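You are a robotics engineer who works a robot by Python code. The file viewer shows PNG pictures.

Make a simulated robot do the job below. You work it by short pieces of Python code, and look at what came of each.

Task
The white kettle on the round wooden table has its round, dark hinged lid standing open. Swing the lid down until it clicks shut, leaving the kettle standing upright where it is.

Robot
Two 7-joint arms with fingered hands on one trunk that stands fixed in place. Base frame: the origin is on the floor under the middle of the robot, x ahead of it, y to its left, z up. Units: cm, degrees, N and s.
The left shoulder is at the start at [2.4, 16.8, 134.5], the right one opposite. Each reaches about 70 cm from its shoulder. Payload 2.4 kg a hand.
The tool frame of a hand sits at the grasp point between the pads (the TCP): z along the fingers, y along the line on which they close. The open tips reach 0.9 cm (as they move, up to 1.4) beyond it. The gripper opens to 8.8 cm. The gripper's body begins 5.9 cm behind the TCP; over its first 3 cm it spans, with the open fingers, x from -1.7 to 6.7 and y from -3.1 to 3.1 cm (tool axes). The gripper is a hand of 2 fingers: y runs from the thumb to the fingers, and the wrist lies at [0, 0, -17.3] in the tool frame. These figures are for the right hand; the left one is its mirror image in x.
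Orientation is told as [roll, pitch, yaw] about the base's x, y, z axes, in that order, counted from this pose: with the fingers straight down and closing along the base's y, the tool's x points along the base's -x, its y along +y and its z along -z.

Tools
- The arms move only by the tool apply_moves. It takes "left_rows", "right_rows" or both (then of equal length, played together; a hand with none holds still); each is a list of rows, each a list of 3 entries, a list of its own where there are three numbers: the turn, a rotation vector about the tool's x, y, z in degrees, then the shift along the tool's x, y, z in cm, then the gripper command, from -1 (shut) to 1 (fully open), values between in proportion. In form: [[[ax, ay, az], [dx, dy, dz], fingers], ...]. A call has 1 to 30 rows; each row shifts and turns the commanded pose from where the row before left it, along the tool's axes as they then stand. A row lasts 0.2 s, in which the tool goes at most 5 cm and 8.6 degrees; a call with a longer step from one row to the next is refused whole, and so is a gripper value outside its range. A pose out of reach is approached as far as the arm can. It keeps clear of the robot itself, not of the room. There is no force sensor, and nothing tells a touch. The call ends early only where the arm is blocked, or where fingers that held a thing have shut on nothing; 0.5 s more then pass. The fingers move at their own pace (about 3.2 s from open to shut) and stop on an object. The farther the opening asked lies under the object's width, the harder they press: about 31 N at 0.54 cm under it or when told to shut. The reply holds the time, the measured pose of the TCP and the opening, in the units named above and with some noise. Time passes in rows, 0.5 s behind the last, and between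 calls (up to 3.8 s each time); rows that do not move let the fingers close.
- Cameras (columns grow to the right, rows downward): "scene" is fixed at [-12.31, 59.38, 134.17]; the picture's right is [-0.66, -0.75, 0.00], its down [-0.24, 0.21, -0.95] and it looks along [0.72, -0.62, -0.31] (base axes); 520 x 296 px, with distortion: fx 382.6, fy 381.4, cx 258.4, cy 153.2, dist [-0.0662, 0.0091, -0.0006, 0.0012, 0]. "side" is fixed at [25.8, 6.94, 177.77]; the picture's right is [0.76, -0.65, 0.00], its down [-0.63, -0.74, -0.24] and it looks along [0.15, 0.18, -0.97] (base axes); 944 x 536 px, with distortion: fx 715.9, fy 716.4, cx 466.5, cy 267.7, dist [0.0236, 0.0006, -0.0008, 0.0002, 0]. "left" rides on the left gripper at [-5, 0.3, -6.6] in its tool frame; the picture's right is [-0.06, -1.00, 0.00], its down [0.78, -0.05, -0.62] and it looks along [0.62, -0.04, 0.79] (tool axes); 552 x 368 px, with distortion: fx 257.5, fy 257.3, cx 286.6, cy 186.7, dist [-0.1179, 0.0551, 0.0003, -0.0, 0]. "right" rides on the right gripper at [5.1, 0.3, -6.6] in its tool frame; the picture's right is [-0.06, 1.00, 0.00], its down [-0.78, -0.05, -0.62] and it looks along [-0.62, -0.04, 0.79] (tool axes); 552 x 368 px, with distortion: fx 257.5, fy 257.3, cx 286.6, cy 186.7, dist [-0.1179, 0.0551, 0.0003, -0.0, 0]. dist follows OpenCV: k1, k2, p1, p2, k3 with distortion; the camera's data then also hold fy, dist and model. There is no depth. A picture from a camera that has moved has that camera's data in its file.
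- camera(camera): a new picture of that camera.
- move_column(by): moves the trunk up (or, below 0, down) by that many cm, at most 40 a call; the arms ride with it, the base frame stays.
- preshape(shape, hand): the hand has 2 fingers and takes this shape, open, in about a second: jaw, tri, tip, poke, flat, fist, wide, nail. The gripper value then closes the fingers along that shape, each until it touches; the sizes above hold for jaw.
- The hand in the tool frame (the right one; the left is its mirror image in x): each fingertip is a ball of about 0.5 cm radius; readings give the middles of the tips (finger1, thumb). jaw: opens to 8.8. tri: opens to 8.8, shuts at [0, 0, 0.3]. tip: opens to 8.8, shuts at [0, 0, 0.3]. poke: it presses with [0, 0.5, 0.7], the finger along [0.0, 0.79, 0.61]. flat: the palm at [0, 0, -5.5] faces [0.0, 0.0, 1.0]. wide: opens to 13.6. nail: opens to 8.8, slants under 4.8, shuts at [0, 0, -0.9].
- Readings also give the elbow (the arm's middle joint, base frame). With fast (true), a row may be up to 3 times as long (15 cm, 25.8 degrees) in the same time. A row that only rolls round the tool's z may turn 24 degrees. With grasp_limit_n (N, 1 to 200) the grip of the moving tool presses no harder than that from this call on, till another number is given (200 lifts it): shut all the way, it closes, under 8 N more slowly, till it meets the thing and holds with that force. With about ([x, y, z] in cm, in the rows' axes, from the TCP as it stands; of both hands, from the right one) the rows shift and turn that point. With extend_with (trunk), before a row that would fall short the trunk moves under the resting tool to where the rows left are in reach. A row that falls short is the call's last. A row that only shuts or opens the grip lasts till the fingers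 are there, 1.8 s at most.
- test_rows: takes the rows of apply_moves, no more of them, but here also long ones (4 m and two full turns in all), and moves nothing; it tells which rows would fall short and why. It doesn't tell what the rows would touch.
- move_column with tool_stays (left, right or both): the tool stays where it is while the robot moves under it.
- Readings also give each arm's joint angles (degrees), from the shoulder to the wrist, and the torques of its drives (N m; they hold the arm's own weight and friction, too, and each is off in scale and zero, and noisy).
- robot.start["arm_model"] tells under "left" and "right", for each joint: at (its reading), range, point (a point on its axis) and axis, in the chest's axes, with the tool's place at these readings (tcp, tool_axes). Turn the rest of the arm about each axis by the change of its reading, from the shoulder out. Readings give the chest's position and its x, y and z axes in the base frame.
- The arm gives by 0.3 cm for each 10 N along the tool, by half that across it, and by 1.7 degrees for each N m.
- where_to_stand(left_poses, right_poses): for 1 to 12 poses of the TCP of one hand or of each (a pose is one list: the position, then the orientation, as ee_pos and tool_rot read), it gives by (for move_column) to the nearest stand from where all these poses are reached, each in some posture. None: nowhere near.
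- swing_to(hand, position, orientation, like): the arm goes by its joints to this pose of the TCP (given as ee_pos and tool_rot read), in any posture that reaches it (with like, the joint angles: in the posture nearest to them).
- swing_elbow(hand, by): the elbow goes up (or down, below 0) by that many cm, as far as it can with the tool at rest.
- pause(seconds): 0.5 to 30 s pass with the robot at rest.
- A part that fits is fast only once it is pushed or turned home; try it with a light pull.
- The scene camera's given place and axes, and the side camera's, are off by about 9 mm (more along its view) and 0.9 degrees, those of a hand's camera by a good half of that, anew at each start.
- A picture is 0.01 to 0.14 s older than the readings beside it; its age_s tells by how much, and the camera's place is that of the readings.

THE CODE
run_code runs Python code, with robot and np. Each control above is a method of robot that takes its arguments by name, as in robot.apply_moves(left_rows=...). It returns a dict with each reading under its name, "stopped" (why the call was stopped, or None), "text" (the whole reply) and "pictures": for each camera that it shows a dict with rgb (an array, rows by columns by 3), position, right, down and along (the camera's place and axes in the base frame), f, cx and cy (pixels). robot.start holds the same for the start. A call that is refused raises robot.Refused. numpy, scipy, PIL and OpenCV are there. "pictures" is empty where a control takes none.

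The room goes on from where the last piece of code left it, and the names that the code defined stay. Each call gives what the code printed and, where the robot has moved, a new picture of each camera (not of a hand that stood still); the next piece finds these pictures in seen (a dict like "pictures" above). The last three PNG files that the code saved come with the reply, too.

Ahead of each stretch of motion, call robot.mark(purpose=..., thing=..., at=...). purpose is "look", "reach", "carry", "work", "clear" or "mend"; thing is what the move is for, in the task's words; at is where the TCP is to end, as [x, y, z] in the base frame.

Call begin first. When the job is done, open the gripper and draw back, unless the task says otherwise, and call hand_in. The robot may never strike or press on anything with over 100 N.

Request:
begin()

```text
The code runs in /workdir/runs/start0.
clock: 0.0
left_ee_pos: [28.87, 35.23, 127.03]
left_tool_rot: [-0.1, 0.1, 0.0]
left_gripper_width: 8.76
left_shape: jaw
left_fingertips: [[0.04, 4.91, 0.34], [0.0, -5.04, 0.28]]
left_joint angles: [54.2, 83.0, -28.2, 112.9, -83.8, 114.9, -61.1]
left_joint torques: [4.22, 4.58, 3.54, 0.32, -0.06, 0.04, 0.02]
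left_elbow: [7.45, 43.41, 133.82]
right_ee_pos: [35.5, 4.93, 122.07]
right_tool_rot: [-0.1, 0.0, 0.0]
right_gripper_width: 8.81
right_shape: jaw
right_fingertips: [[0.01, 4.86, 0.43], [-0.05, -4.9, 0.32]]
right_joint angles: [84.7, 9.6, -72.2, 94.2, 84.9, -107.0, -7.2]
right_joint torques: [9.29, 0.19, 3.44, 0.54, -0.01, -0.05, 0.04]
right_elbow: [29.26, -18.6, 132.62]
trunk travel left (down, up): [-57.3, 27.6]
chest position: [0.68, 0.26, 134.47]
chest axes: [[0.9998, 0.0, -0.0177], [0.0, 1.0, -0.0017], [0.0177, 0.0017, 0.9998]]
at 0 s; pictures: scene, right, left, side
```

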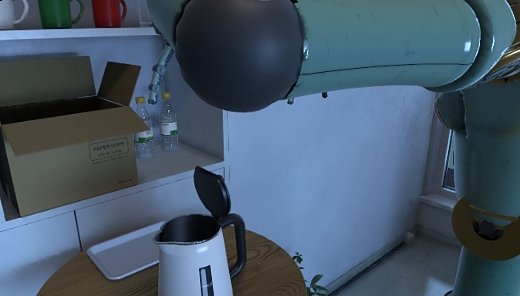

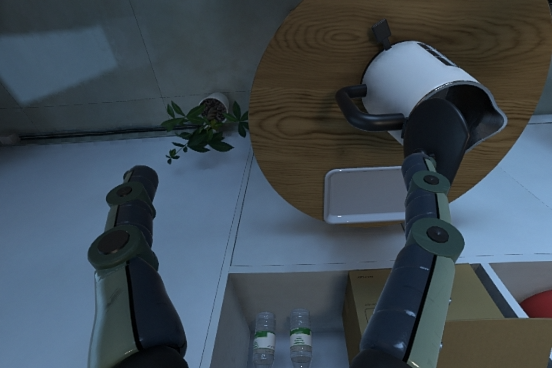

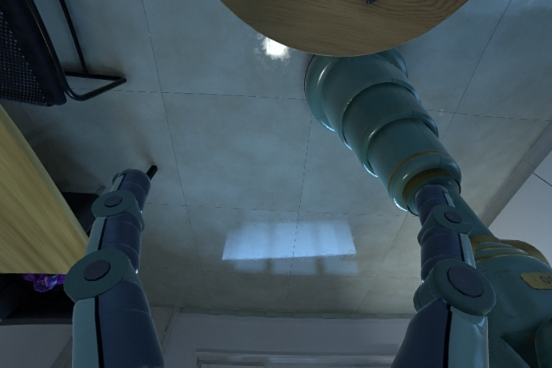

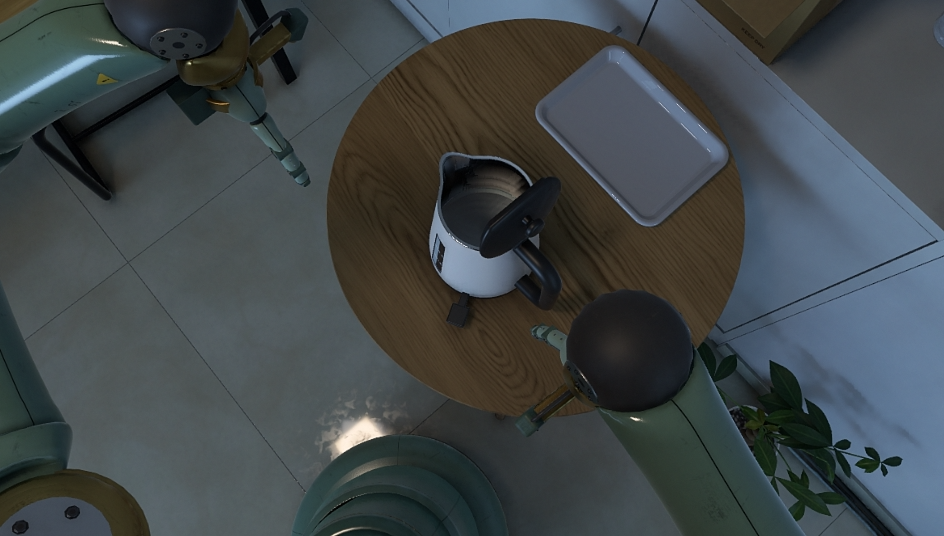

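```python
import numpy as np, cv2
from PIL import Image
P=robot.start['pictures']
for k,p in P.items():
    print(k,{a:(np.round(b,4).tolist() if a not in('rgb','model') else None) for a,b in p.items()})
def crop(p,box,s,name,gain=1.6):
    im=p['rgb'][box[1]:box[3],box[0]:box[2]]
    im=(255*(im/255.)**(1/gain)).astype(np.uint8)
    im=cv2.resize(im,None,fx=s,fy=s,interpolation=cv2.INTER_CUBIC)
    Image.fromarray(im).save(name)
crop(P['side'],(410,135,590,335),5,'a.png')
crop(P['scene'],(130,150,280,296),7,'b.png')
crop(P['right'],(320,10,530,200),5,'c.png')
print(robot.start['arm_model'])
```

```text
scene {'position': [-12.31, 59.38, 134.17], 'right': [-0.6575, -0.7535, 0.0], 'down': [-0.2361, 0.206, -0.9496], 'along': [0.7155, -0.6244, -0.3133], 'f': 382.6, 'cx': 258.4, 'cy': 153.2, 'fy': 381.4, 'dist': [-0.0662, 0.0091, -0.0006, 0.0012, 0.0], 'model': None, 'age_s': 0.022, 'rgb': None}
right {'position': [30.43, 5.31, 128.69], 'right': [0.061, 0.9982, -0.0011], 'down': [0.7843, -0.0472, 0.6186], 'along': [0.6173, -0.0385, -0.7858], 'f': 257.5, 'cx': 286.6, 'cy': 186.7, 'fy': 257.3, 'dist': [-0.1179, 0.0551, 0.0003, -0.0, 0.0], 'model': None, 'age_s': 0.045, 'rgb': None}
left {'position': [34.06, 35.42, 133.56], 'right': [0.061, -0.9982, -0.0004], 'down': [-0.7833, -0.0481, 0.6198], 'along': [-0.6186, -0.0375, -0.7848], 'f': 257.5, 'cx': 286.6, 'cy': 186.7, 'fy': 257.3, 'dist': [-0.1179, 0.0551, 0.0003, -0.0, 0.0], 'model': None, 'age_s': 0.025, 'rgb': None}
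side {'position': [25.8, 6.94, 177.77], 'right': [0.7634, -0.6459, 0.0], 'down': [-0.6273, -0.7414, -0.2383], 'along': [0.1539, 0.1819, -0.9712], 'f': 715.9, 'cx': 466.5, 'cy': 267.7, 'fy': 716.4, 'dist': [0.0236, 0.0006, -0.0008, 0.0002, 0.0], 'model': None, 'age_s': 0.032, 'rgb': None}
{'left': {'at': [54.18, 83.02, -28.18, 112.92, -83.8, 114.88, -61.06], 'range': [[-66.0, 170.0], [-23.0, 147.0], [-147.0, 147.0], [2.0, 144.0], [-164.0, 164.0], [-115.0, 115.0], [-172.0, 172.0]], 'point': [[1.61, 10.15, 0.05], [1.61, 16.56, 0.06], [2.41, 24.61, -0.5], [6.73, 43.24, -0.59], [14.21, 42.18, 3.18], [27.55, 34.71, 10.57], [27.66, 34.72, 5.07]], 'axis': [[0.0, -1.0, -0.0017], [0.5829, -0.0013, 0.8125], [-0.0987, -0.9927, 0.0691], [0.4357, -0.1056, -0.8939], [-0.7856, 0.44, -0.4349], [0.4837, 0.8752, 0.0117], [-0.0194, -0.0026, 0.9998]], 'slides': [False, False, False, False, False, False, False], 'tcp': [27.89, 34.75, -6.74], 'tool_axes': [[-0.9998, 0.0, -0.0194], [-0.0001, 1.0, 0.0026], [0.0194, 0.0026, -0.9998]]}, 'right': {'at': [84.73, 9.63, -72.24, 94.18, 84.86, -106.99, -7.18], 'range': [[-66.0, 170.0], [-23.0, 147.0], [-147.0, 147.0], [2.0, 144.0], [-164.0, 164.0], [-115.0, 115.0], [-172.0, 172.0]], 'point': [[1.61, -10.6, 0.02], [1.61, -17.01, 0.01], [9.57, -18.36, -0.71], [28.67, -18.95, -1.57], [32.31, -11.64, 0.62], [34.24, 4.45, 5.65], [34.35, 4.46, 0.15]], 'axis': [[0.0, -1.0, -0.0017], [-0.089, 0.0017, -0.996], [0.982, -0.1671, -0.088], [0.0339, -0.3023, 0.9526], [0.1138, 0.9481, 0.2968], [0.992, -0.125, 0.0191], [0.0196, 0.0024, -0.9998]], 'slides': [False, False, False, False, False, False, False], 'tcp': [34.58, 4.49, -11.65], 'tool_axes': [[-0.9998, 0.0001, -0.0196], [0.0, 1.0, 0.0024], [0.0196, 0.0024, -0.9998]]}}
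at 0 s; pictures: a.png, b.png, c.png
```

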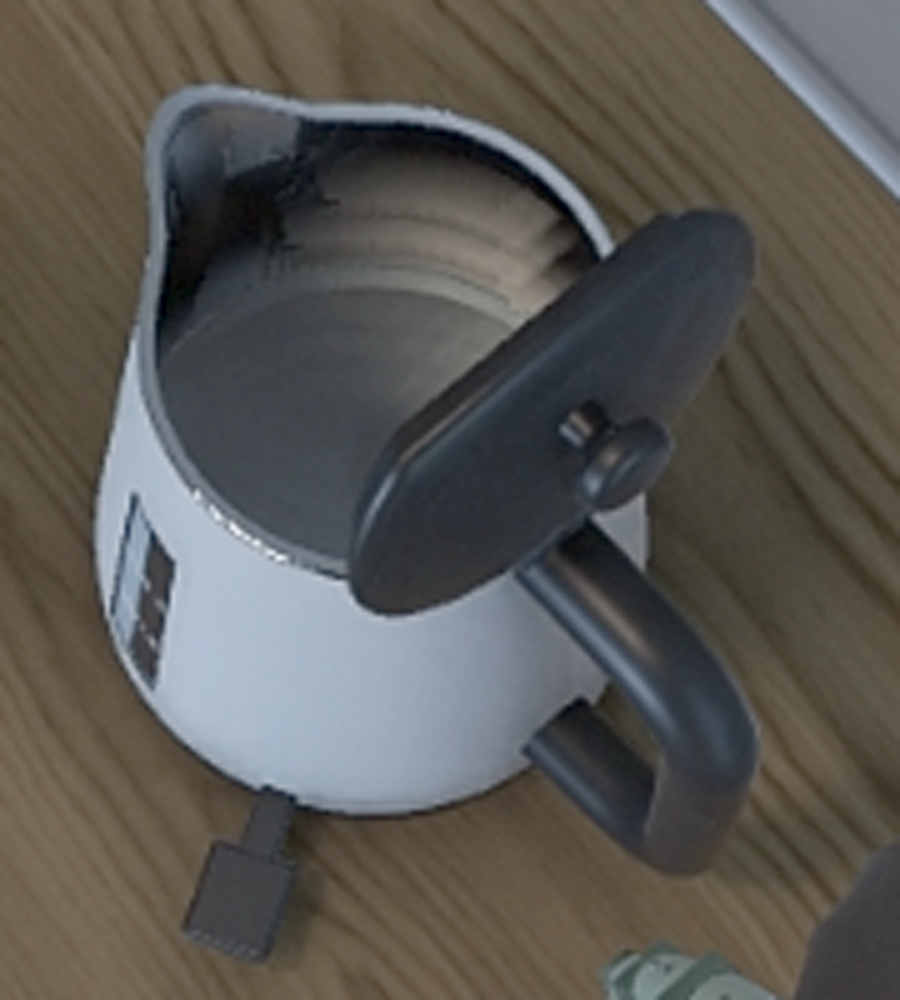

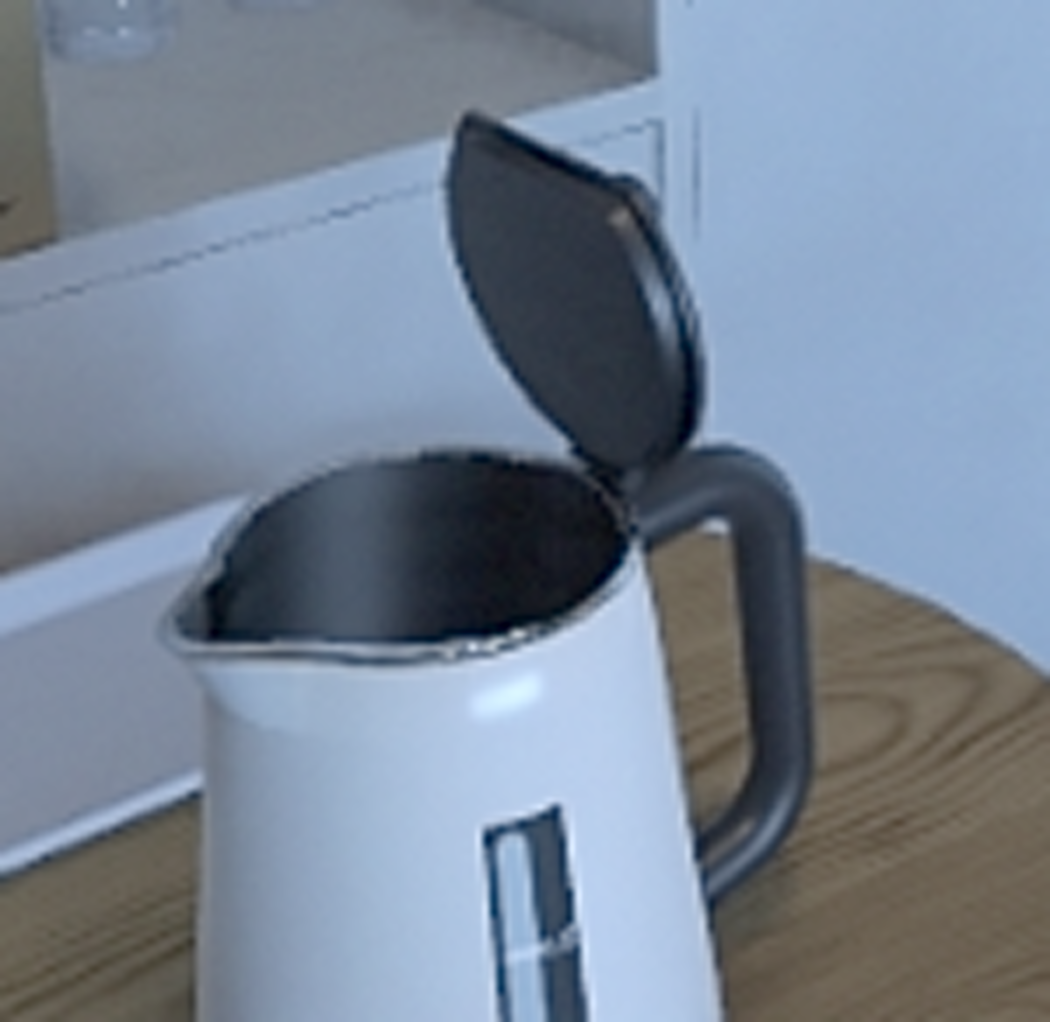

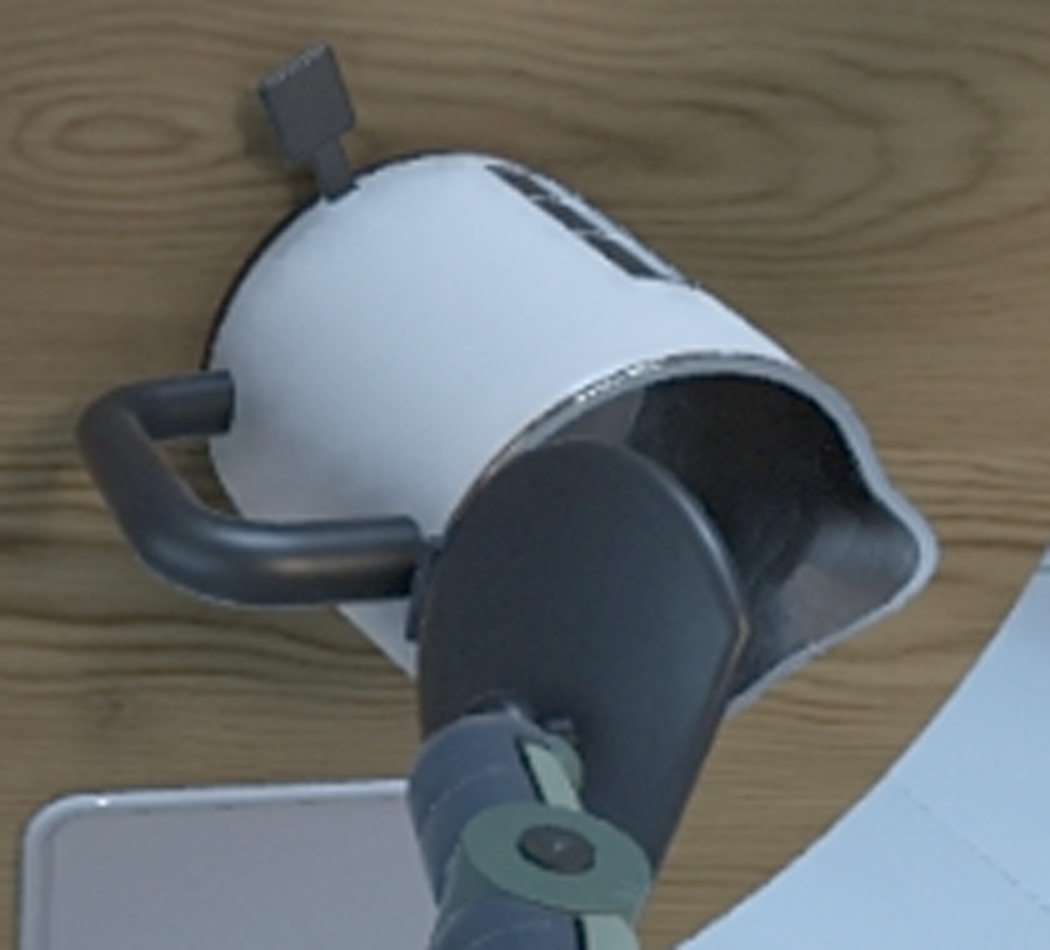

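```python
def K(p): return np.array([[p['f'],0,p['cx']],[0,p['fy'],p['cy']],[0,0,1.]])
def Rm(p): return np.array([p['right'],p['down'],p['along']],float)
def ray(p,uv):
    x=cv2.undistortPoints(np.array([[uv]],float),K(p),np.array(p['dist'],float))[0,0]
    d=Rm(p).T@np.array([x[0],x[1],1]); return np.array(p['position'],float),d/np.linalg.norm(d)
def proj(p,X):
    X=np.atleast_2d(np.array(X,float)); Xc=(X-np.array(p['position']))@Rm(p).T
    return cv2.projectPoints(Xc,np.zeros(3),np.zeros(3),K(p),np.array(p['dist'],float))[0][:,0]
def tri(obs):
    A=np.zeros((3,3));b=np.zeros(3);rs=[]
    for p,uv in obs:
        o,d=ray(p,uv);M=np.eye(3)-np.outer(d,d);A+=M;b+=M@o;rs.append((o,M))
    X=np.linalg.solve(A,b);return X.round(2),[round(float(np.linalg.norm(M@(X-o))),2) for o,M in rs]
S=lambda u,v:(P['side'],(410+(u+.5)/5-.5,135+(v+.5)/5-.5))
C=lambda u,v:(P['scene'],(130+(u+.5)/7-.5,150+(v+.5)/7-.5))
H=lambda u,v:(P['right'],(320+(u+.5)/5-.5,10+(v+.5)/5-.5))
pts={'spout':[S(168,100),C(162,632),H(935,550)],
'lidnear':[S(405,452),C(628,188),H(742,630)],
'lidfar':[S(668,220),C(470,117)],
'hinge':[S(545,545),C(625,490),H(420,590)],
'win top L':[S(133,494),C(486,828),H(700,285)],
'win top R':[S(175,560),C(560,805),H(642,277)],
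'lever':[S(185,935),H(325,44)],'lever2':[S(265,962),H(258,92)],
'handle low':[S(555,725),C(702,875),H(232,402)],
}
for k,o in pts.items():
    print(k,tri(o))
    if len(o)==3: print('    SC',tri(o[:2]),'SH',tri([o[0],o[2]]),'CH',tri(o[1:]))
# fingertips projections
for h in('left','right'):
    pos=np.array(robot.start[h+'_ee_pos'])
    for t in robot.start[h+'_fingertips']:
        X=pos+np.array([-t[0],t[1],-t[2]])
        print(h,X,proj(P['side'],X),proj(P['scene'],X))
crop(P['side'],(500,290,620,380),7,'a.png')
crop(P['scene'],(130,30,350,130),5,'b.png')
crop(P['side'],(240,110,340,200),7,'c.png')
```

```text
spout (array([45.35, 34.24, 97.67]), [0.13, 0.21, 0.29])
    SC (array([45.32, 34.32, 97.91]), [0.03, 0.03]) SH (array([45.56, 34.68, 96.81]), [0.01, 0.01]) CH (array([45.37, 34.16, 97.65]), [0.24, 0.24])
lidnear (array([ 41.74,  21.7 , 107.93]), [0.18, 0.12, 0.21])
    SC (array([ 41.61,  21.83, 108.11]), [0.02, 0.02]) SH (array([ 41.87,  21.9 , 107.43]), [0.14, 0.14]) CH (array([ 41.86,  21.59, 107.89]), [0.12, 0.12])
lidfar (array([ 48.98,  22.08, 108.12]), [0.02, 0.02])
hinge (array([45.33, 20.07, 97.3 ]), [0.35, 0.33, 0.54])
    SC (array([44.95, 20.19, 97.32]), [0.14, 0.14]) SH (array([45.14, 19.89, 98.25]), [0.39, 0.39]) CH (array([45.64, 19.9 , 97.15]), [0.37, 0.37])
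win top L (array([39.4 , 28.59, 92.43]), [0.16, 0.09, 0.16])
    SC (array([39.28, 28.68, 92.61]), [0.04, 0.04]) SH (array([39.49, 28.83, 91.81]), [0.12, 0.12]) CH (array([39.52, 28.51, 92.37]), [0.07, 0.07])
win top R (array([39.04, 26.64, 92.57]), [0.09, 0.06, 0.11])
    SC (array([38.94, 26.66, 92.61]), [0.02, 0.02]) SH (array([39.07, 26.67, 92.55]), [0.1, 0.1]) CH (array([39.1 , 26.6 , 92.54]), [0.07, 0.07])
lever (array([34.35, 21.2 , 79.9 ]), [0.09, 0.09])
lever2 (array([35.64, 19.21, 79.69]), [0.16, 0.16])
handle low (array([45.02, 18.32, 83.3 ]), [0.4, 0.57, 0.19])
    SC (array([44.93, 18.3 , 83.27]), [0.48, 0.48]) SH (array([45.55, 18.76, 82.16]), [0.04, 0.04]) CH (array([44.89, 18.16, 83.3 ]), [0.38, 0.38])
left [ 28.83  40.14 126.69] [[221.34047181  83.64568142]] [[149.58875978  96.34528745]]
left [ 28.87  30.19 126.75] [[298.97262077 174.98812719]] [[219.65421971  87.10485944]]
right [ 35.49   9.79 121.64] [[536.90188693 333.41816868]] [[291.24683643 100.25814142]]
right [3.5550e+01 3.0000e-02 1.2175e+02] [[622.80395987 429.95552554]] [[325.65175734  93.86067598]]
at 0 s; pictures: a.png, b.png, c.png
```

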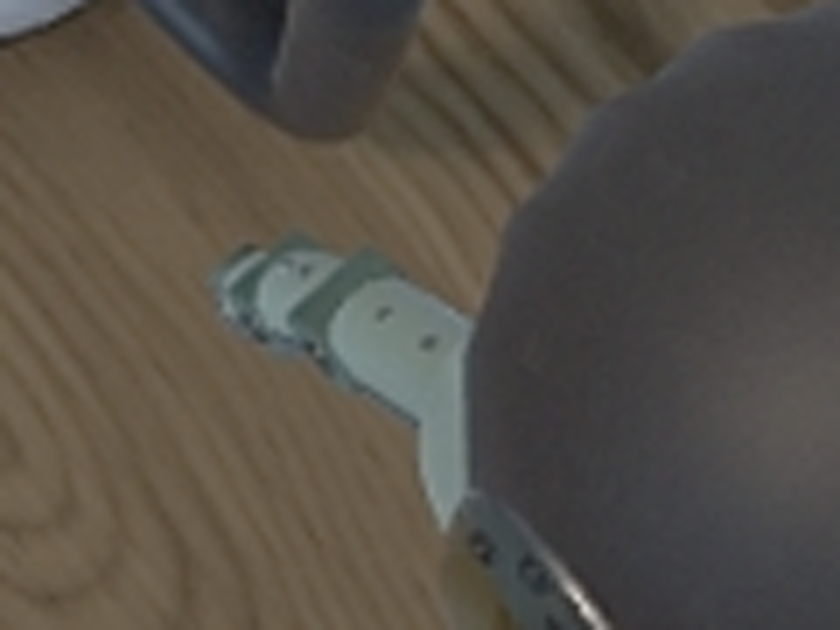

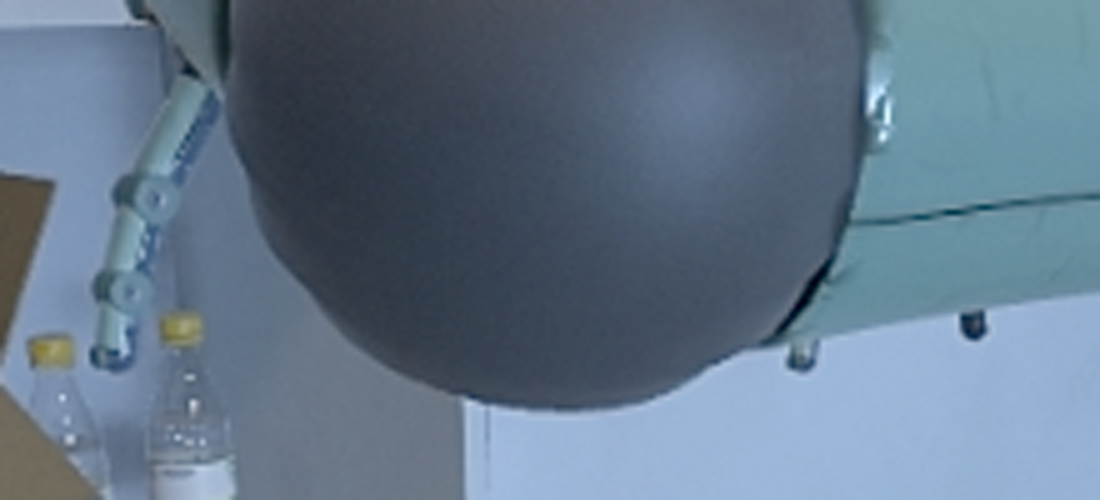

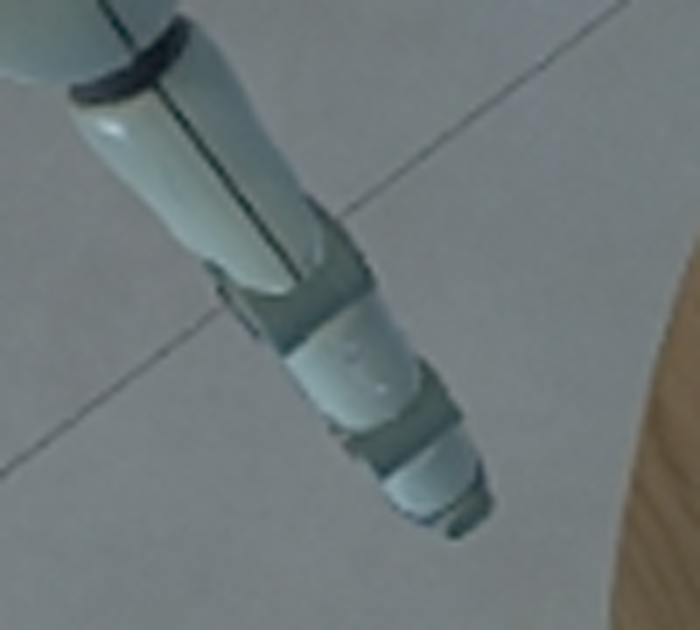

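```python
from scipy.optimize import least_squares
from scipy.spatial.transform import Rotation as Rot
def onz(o,z):
    a,d=ray(*o); return a+d*(z-a[2])/d[2]
def onx(o,x):
    a,d=ray(*o); return a+d*(x-a[0])/d[0]
rim=[S(*q) for q in [(148,350),(160,420),(200,495),(260,545),(330,572),(400,112),(480,132),(550,180),(605,245)]]+\
    [C(*q) for q in [(260,505),(340,465),(440,450),(540,457),(630,545),(590,600),(520,637),(440,655)]]+\
    [H(*q) for q in [(500,455),(580,400),(650,367),(720,358),(790,372),(835,412)]]
def res(v): return [np.linalg.norm(onz(o,v[2])[:2]-v[:2])-v[3] for o in rim]
r=least_squares(res,[45,26,97,6]);print(r.x,np.round(r.fun,2))
for z in (103,104,105):
    print(z,'stem base',onz(S(578,422),z).round(2),'knob',onz(S(625,462),z).round(2),'knob top',onz(S(645,478),z).round(2),'knob w',np.linalg.norm(onz(S(588,500),z)-onz(S(662,425),z)).round(2),'lid sides',onz(S(365,600),z).round(2),onz(S(745,222),z).round(2))
print('handle',onx(C(720,450),45.1),onx(C(810,700),45.1),onx(C(625,480),45.1))
R0=np.diag([-1.,1,-1])
def Rof(rpy): return Rot.from_euler('xyz',rpy,degrees=True).as_matrix()@R0
def rpy(R): return Rot.from_matrix(R@R0.T).as_euler('xyz',degrees=True)
def Rt(yaw,tilt): return Rot.from_euler('x',tilt,degrees=True).as_matrix()@Rof([0,0,yaw])
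for yaw in (90,-90):
    poses=[[45.2,18.5,107.8]+rpy(Rt(yaw,35)).tolist(),[45.2,26,105]+rpy(Rt(yaw,18)).tolist(),[45.2,29.3,98.5]+rpy(Rt(yaw,0)).tolist()]
    print(np.round(poses,1),Rt(yaw,35)[:,2]);print(robot.where_to_stand(left_poses=poses)['text'])
```

```text
[45.54633521 26.2366843  97.43193513  5.72362932] [ 0.11  0.11  0.15  0.11  0.03  0.17  0.04 -0.14 -0.12 -0.05  0.09 -0.
  0.07 -0.16 -0.12  0.03  0.1   0.2  -0.06 -0.03 -0.1  -0.15 -0.26]
103 stem base [ 46.08  20.98 103.  ] knob [ 46.26  19.63 103.  ] knob top [ 46.35  19.08 103.  ] knob w 2.37 lid sides [ 39.92  20.93 103.  ] [ 51.97  22.07 103.  ]
104 stem base [ 45.81  20.79 104.  ] knob [ 45.99  19.46 104.  ] knob top [ 46.08  18.92 104.  ] knob w 2.34 lid sides [ 39.73  20.75 104.  ] [ 51.62  21.87 104.  ]
105 stem base [ 45.54  20.6  105.  ] knob [ 45.72  19.29 105.  ] knob top [ 45.81  18.76 105.  ] knob w 2.31 lid sides [ 39.54  20.56 105.  ] [ 51.27  21.67 105.  ]
handle [45.1        16.45774544 97.25145957] [45.1        13.1567777  87.24194275] [45.1        19.9111437  97.44592287]
[[ 45.2  18.5 107.8   0.  -35.   90. ]
 [ 45.2  26.  105.    0.  -18.   90. ]
 [ 45.2  29.3  98.5   0.    0.   90. ]] [ 0.          0.57357644 -0.81915204]
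by: -20.0
[[ 45.2  18.5 107.8   0.   35.  -90. ]
 [ 45.2  26.  105.    0.   18.  -90. ]
 [ 45.2  29.3  98.5   0.    0.  -90. ]] [ 0.          0.57357644 -0.81915204]
by: -20.0
at 0 s; pictures: scene, side
```

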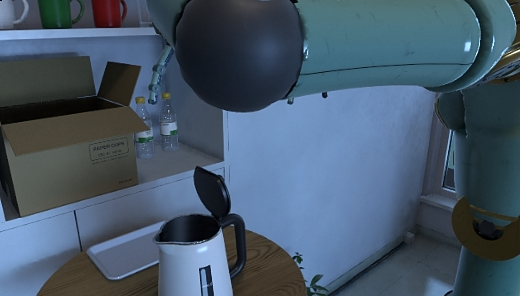

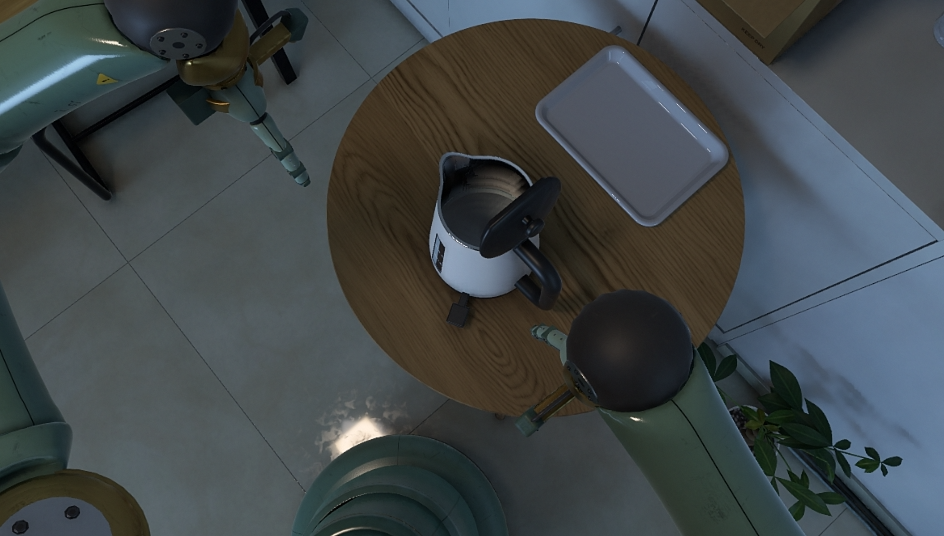

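```python
def rows_from(p0,Rr,poses,g):
    rows=[];p=np.array(p0,float);R=Rr
    for i,(q,Q) in enumerate(poses):
        rv=Rot.from_matrix(R.T@Q).as_rotvec(degrees=True);d=R.T@(np.array(q)-p)
        rows.append([rv.round(3).tolist(),d.round(3).tolist(),float(g[i] if hasattr(g,'__len__') else g)]);p=np.array(q,float);R=Q
    return rows
p0=np.array(robot.start['left_ee_pos']);Rs=Rof(robot.start['left_tool_rot'])
def Rt(yaw,tilt,fw=0): return Rot.from_euler('x',tilt,degrees=True).as_matrix()@Rot.from_euler('y',-fw,degrees=True).as_matrix()@Rof([0,0,yaw])
for yaw in (90,-90):
  for fw in (0,15,25):
    poses=[([45.5,18.8,108],Rt(yaw,20,fw)),([45.4,26,105],Rt(yaw,10,fw)),([45.3,29.3,98.],Rt(yaw,0,fw))]
    print(yaw,fw,poses[0][1][:,2].round(2),robot.test_rows(left_rows=rows_from(p0,Rs,poses,-1))['text'])
am=robot.start['arm_model']['left']
cp=np.array(robot.start['chest position']);ca=np.array(robot.start['chest axes']).T
def fk(q):
    R=np.eye(3);t=np.zeros(3);pts=[]
    for i in range(7):
        a=np.array(am['axis'][i]);p=np.array(am['point'][i]);pts.append(cp+ca@(R@p+t))
        Q=Rot.from_rotvec(a/np.linalg.norm(a)*np.radians(q[i]-am['at'][i])).as_matrix()
        t=t+R@(p-Q@p);R=R@Q
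    return cp+ca@(R@np.array(am['tcp'])+t),ca@R@np.array(am['tool_axes']).T,np.array(pts)
print(fk(am['at']))
q=np.array(am['at']);
for e in (2,20,40,60):
    q[3]=e;pp=fk(q)[2];print(e,np.linalg.norm(pp[5]-pp[1]))
```

```text
90 0 [ 0.    0.34 -0.94] every row is in reach
left fingertips at the last pose, as now bent (base frame): [[40.3, 29.2, 97.8], [50.2, 29.2, 97.8]]
90 15 [ 0.26  0.33 -0.91] every row is in reach
left fingertips at the last pose, as now bent (base frame): [[40.6, 29.2, 96.5], [50.1, 29.2, 99.1]]
90 25 [ 0.42  0.31 -0.85] every row is in reach
left fingertips at the last pose, as now bent (base frame): [[40.9, 29.2, 95.7], [49.9, 29.2, 99.9]]
-90 0 [ 0.    0.34 -0.94] every row is in reach
left fingertips at the last pose, as now bent (base frame): [[50.1, 29.2, 97.8], [40.2, 29.2, 97.8]]
-90 15 [ 0.26  0.33 -0.91] every row is in reach
left fingertips at the last pose, as now bent (base frame): [[50.0, 29.2, 99.1], [40.5, 29.2, 96.5]]
-90 25 [ 0.42  0.31 -0.85] every row is in reach
left fingertips at the last pose, as now bent (base frame): [[49.8, 29.2, 99.9], [40.8, 29.2, 95.7]]
(array([ 28.445124,  34.998542, 127.17862 ]), array([[-9.99943420e-01, -5.39600000e-05,  1.69966000e-03],
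       [-3.29800000e-05,  1.00000442e+00,  9.00340000e-04],
       [-1.69966000e-03,  9.01250000e-04, -9.99947840e-01]]), array([[  2.290563,  10.410085, 134.474238],
       [  2.29074 ,  16.820102, 134.473339],
       [  3.080668,  24.86915 , 133.885606],
       [  7.398211,  43.498997, 133.687489],
       [ 14.943444,  42.445406, 137.326141],
       [ 28.411579,  34.987969, 144.491244],
       [ 28.424207,  34.988619, 138.99038 ]]))
2 52.08786343782976
20 52.16590122441859
40 50.74932149656433
60 47.793339249972774
at 0 s; pictures: scene, side
```

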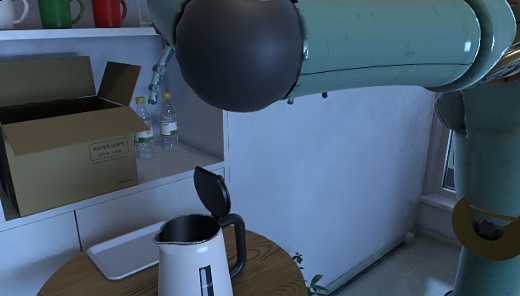

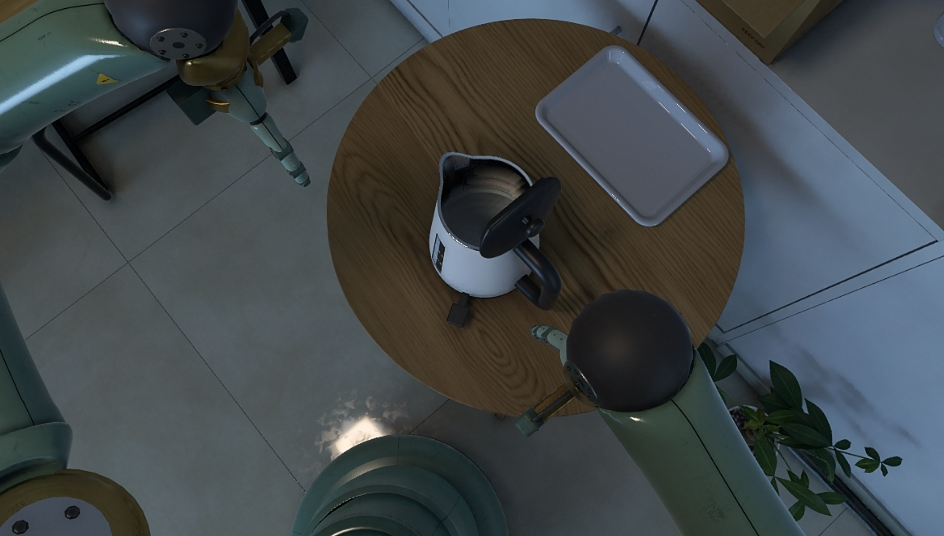

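```python
from scipy.spatial.transform import Slerp
goal=np.array([45.5,18.8,109.5]);Rg=Rt(90,15)
ctrl=np.array([42.5,20.5,119.])
sl=Slerp([0,1],Rot.from_matrix([Rs,Rg]));N=18;poses=[]
for i in range(1,N+1):
    t=i/N;s=3*t*t-2*t**3
    poses.append(((1-s)**2*p0+2*s*(1-s)*ctrl+s*s*goal,sl(s).as_matrix()))
rows=rows_from(p0,Rs,poses,-1)
t=robot.test_rows(left_rows=rows)['text'];print(t)
if 'every row' in t:
    robot.mark(purpose='reach',thing='kettle lid',at=goal.tolist())
    r=robot.apply_moves(left_rows=rows);print(r['text'])
```

```text
every row is in reach
left fingertips at the last pose, as now bent (base frame): [[40.5, 18.7, 109.3], [50.4, 18.7, 109.3]]
clock: 4.1
left_ee_pos: [45.47, 18.79, 109.5]
left_tool_rot: [-0.1, -14.7, 89.9]
left_gripper_width: 1.21
left_shape: jaw
left_fingertips: [[-0.04, 0.09, 0.45], [0.02, -2.16, 0.32]]
left_joint angles: [70.1, 33.6, -73.2, 80.0, -118.9, 101.7, 42.2]
left_joint torques: [10.34, 0.82, 3.42, 1.46, -0.22, 0.05, 0.01]
left_elbow: [24.95, 29.6, 126.66]
right_ee_pos: [35.51, 4.89, 122.1]
right_tool_rot: [-0.1, 0.0, 0.0]
right_gripper_width: 8.81
right_shape: jaw
right_fingertips: [[0.01, 4.86, 0.43], [0.0, -4.94, 0.33]]
right_joint angles: [85.0, 9.4, -72.1, 94.2, 85.2, -107.3, -6.9]
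right_joint torques: [9.03, 0.15, 3.48, 0.53, -0.01, -0.04, -0.02]
right_elbow: [29.56, -18.42, 132.33]
left joints allow a turn about the tool's z of: [220.0, -140.0]
trunk travel left (down, up): [-57.3, 27.6]
chest position: [0.95, 0.07, 134.26]
chest axes: [[0.9998, 0.0, -0.0189], [0.0, 1.0, -0.0009], [0.0189, 0.0009, 0.9998]]
at 4 s; pictures: scene, left, side
```

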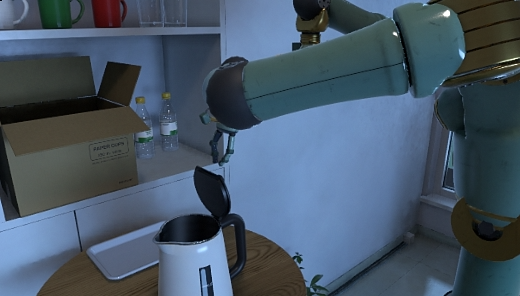

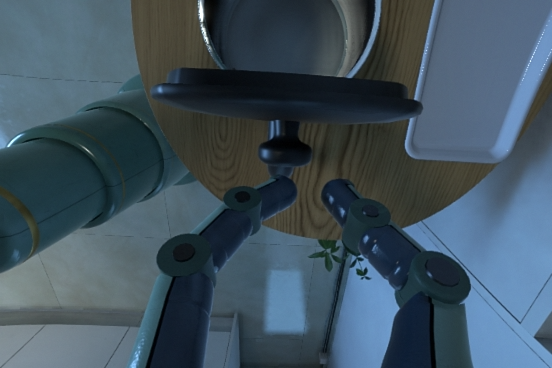

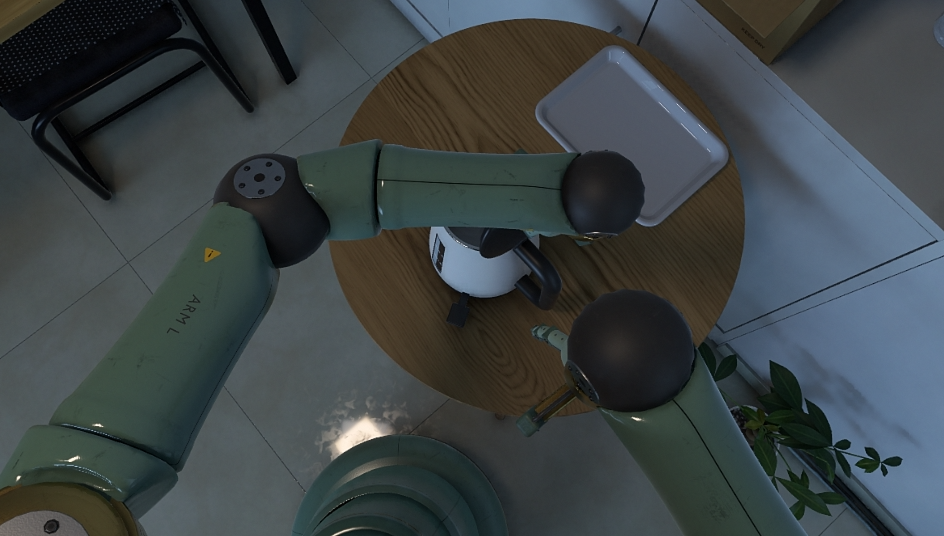

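```python
Q=dict(seen)
rr=robot.camera(camera='left');print(rr['text'])
L=rr['pictures']['left'];print({a:b for a,b in L.items() if a!='rgb'})
crop(L,(130,0,440,260),4,'a.png')
crop(Q['scene'],(160,120,270,250),8,'b.png')
Lp=lambda u,v:(L,(u,v))
print('knob',tri([Lp(286,153),S(625,462)]))
print('stem',tri([Lp(285,122),S(578,422)]))
print('near',tri([Lp(160,90),S(405,452),C(628,188),H(742,630)]))
print('far',tri([Lp(412,104),S(668,220),C(470,117)]))
for z in (107.5,108,108.5): print(z,[onz(Lp(*q),z).round(2) for q in [(175,88),(290,93),(405,101)]])
```

```text
taken
{'position': array([ 45.09,  21.8 , 117.21]), 'right': array([0.9982, 0.0579, 0.017 ]), 'down': array([ 0.0463, -0.9155,  0.3996]), 'along': array([ 0.0387, -0.3981, -0.9165]), 'f': 257.5, 'cx': 286.6, 'cy': 186.7, 'fy': 257.3, 'dist': array([-0.1179,  0.0551,  0.0003, -0.    ,  0.    ]), 'model': 'radial', 'age_s': 0.022}
knob (array([ 45.3 ,  18.91, 106.93]), [0.12, 0.12])
stem (array([ 45.18,  20.19, 106.79]), [0.15, 0.15])
near (array([ 41.47,  21.54, 108.25]), [0.51, 0.25, 0.37, 0.31])
far (array([ 49.3 ,  21.74, 108.13]), [0.59, 0.47, 0.2])
107.5 [array([ 41.25,  21.26, 107.5 ]), array([ 45.41,  21.26, 107.5 ]), array([ 49.71,  21.29, 107.5 ])]
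108 [array([ 41.45,  21.29, 108.  ]), array([ 45.39,  21.29, 108.  ]), array([ 49.47,  21.32, 108.  ])]
108.5 [array([ 41.65,  21.32, 108.5 ]), array([ 45.38,  21.32, 108.5 ]), array([ 49.24,  21.35, 108.5 ])]
at 5 s; pictures: a.png, b.png
```

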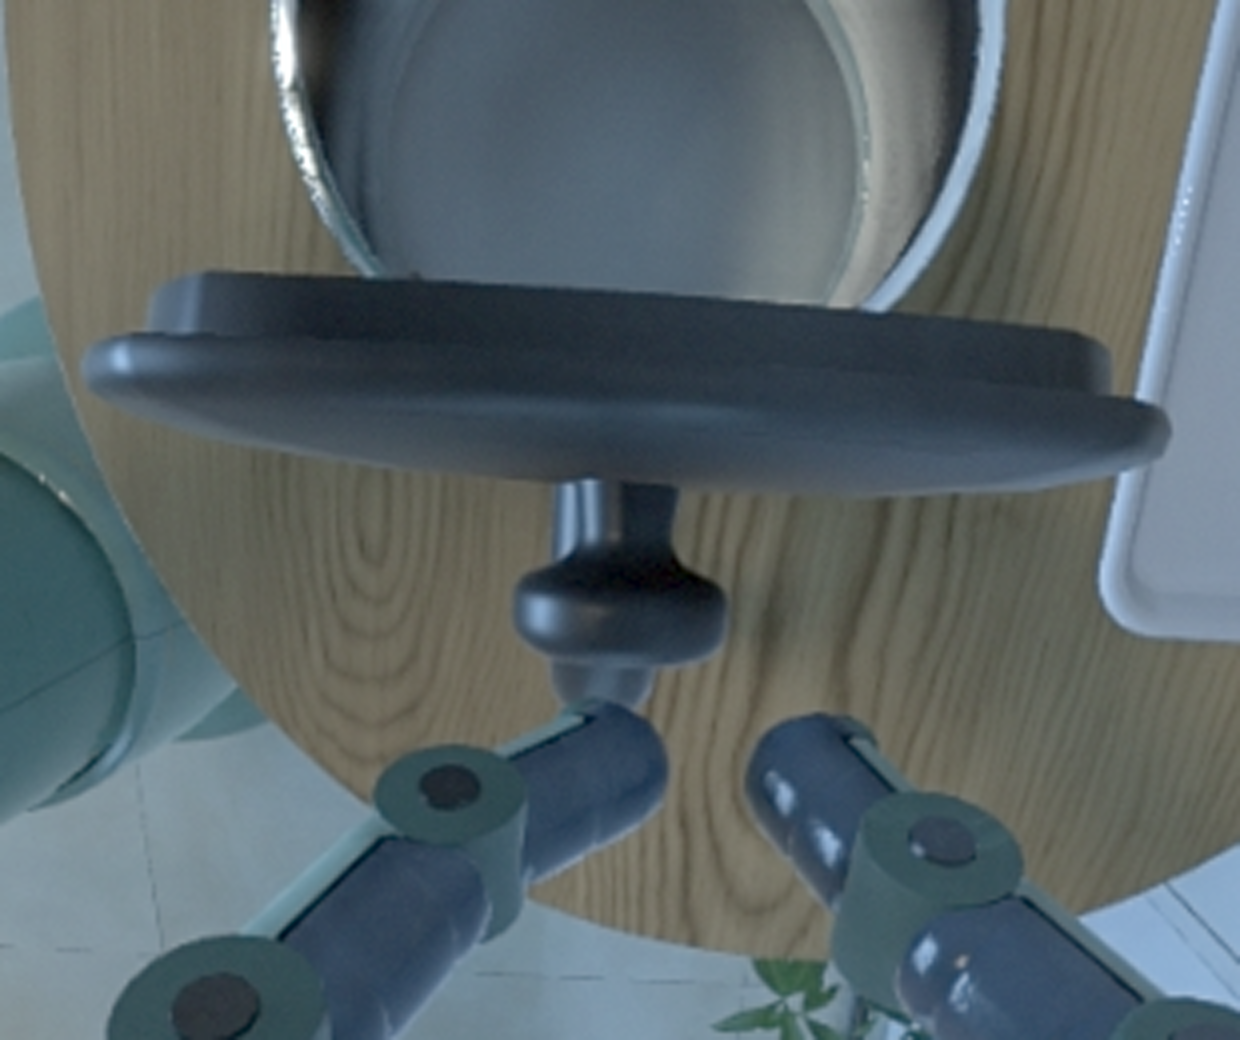

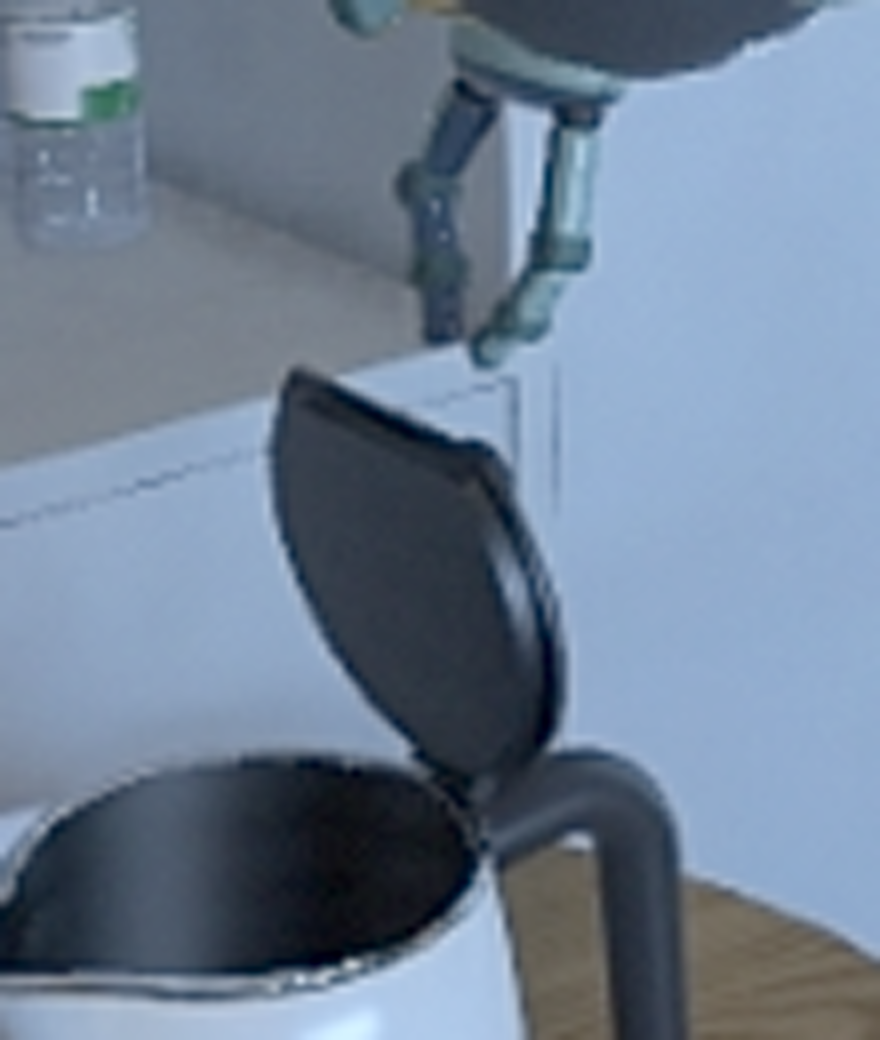

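```python
print(rr.keys())
print(robot.test_rows(left_rows=[[[0,0,0],[0,0,0],-1]])['text'])
def lidpts(th,hy=20.0,hz=97.9,xc=45.4):
    u=np.array([0,np.cos(np.radians(th)),np.sin(np.radians(th))]);n=np.array([0,-u[2],u[1]]);h=np.array([xc,hy,hz]);ex=np.array([1.,0,0])
    a=np.linspace(0,2*np.pi,60)
    out=[np.array([h+ex*5.9*np.cos(t)+u*min(6.2+5.9*np.sin(t),10.6)+n*0 for t in a]),
         np.array([h+ex*1.13*np.cos(t)+u*(8.4+1.13*np.sin(t))+n*2.3 for t in a]),
         np.array([[xc+5.72*np.cos(t),26.2+5.72*np.sin(t),97.43] for t in a]),np.array([h-1.4*ex,h+1.4*ex])]
    return out
def over(p,box,s,name,curves,gain=1.8):
    im=p['rgb'][box[1]:box[3],box[0]:box[2]];im=(255*(im/255.)**(1/gain)).astype(np.uint8)
    im=cv2.resize(im,None,fx=s,fy=s,interpolation=cv2.INTER_CUBIC)
    for c in curves:
        uv=(proj(p,c)-box[:2]+.5)*s-.5
        cv2.polylines(im,[uv.round().astype(np.int32)],False,(255,60,60),1)
    Image.fromarray(im).save(name)
cs=lidpts(81)
over(P['right'],(360,60,530,220),6,'a.png',cs);over(P['scene'],(130,150,280,270),7,'b.png',cs);over(P['side'],(420,135,590,300),6,'c.png',cs)
```

```text
dict_keys(['stopped', 'text', 'taken', 'pictures'])
every row is in reach
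left fingertips at the last pose, as now bent (base frame): [[45.3, 18.8, 109.2], [46.9, 18.7, 109.3]]
at 5 s; pictures: scene, side, a.png, b.png, c.png
```

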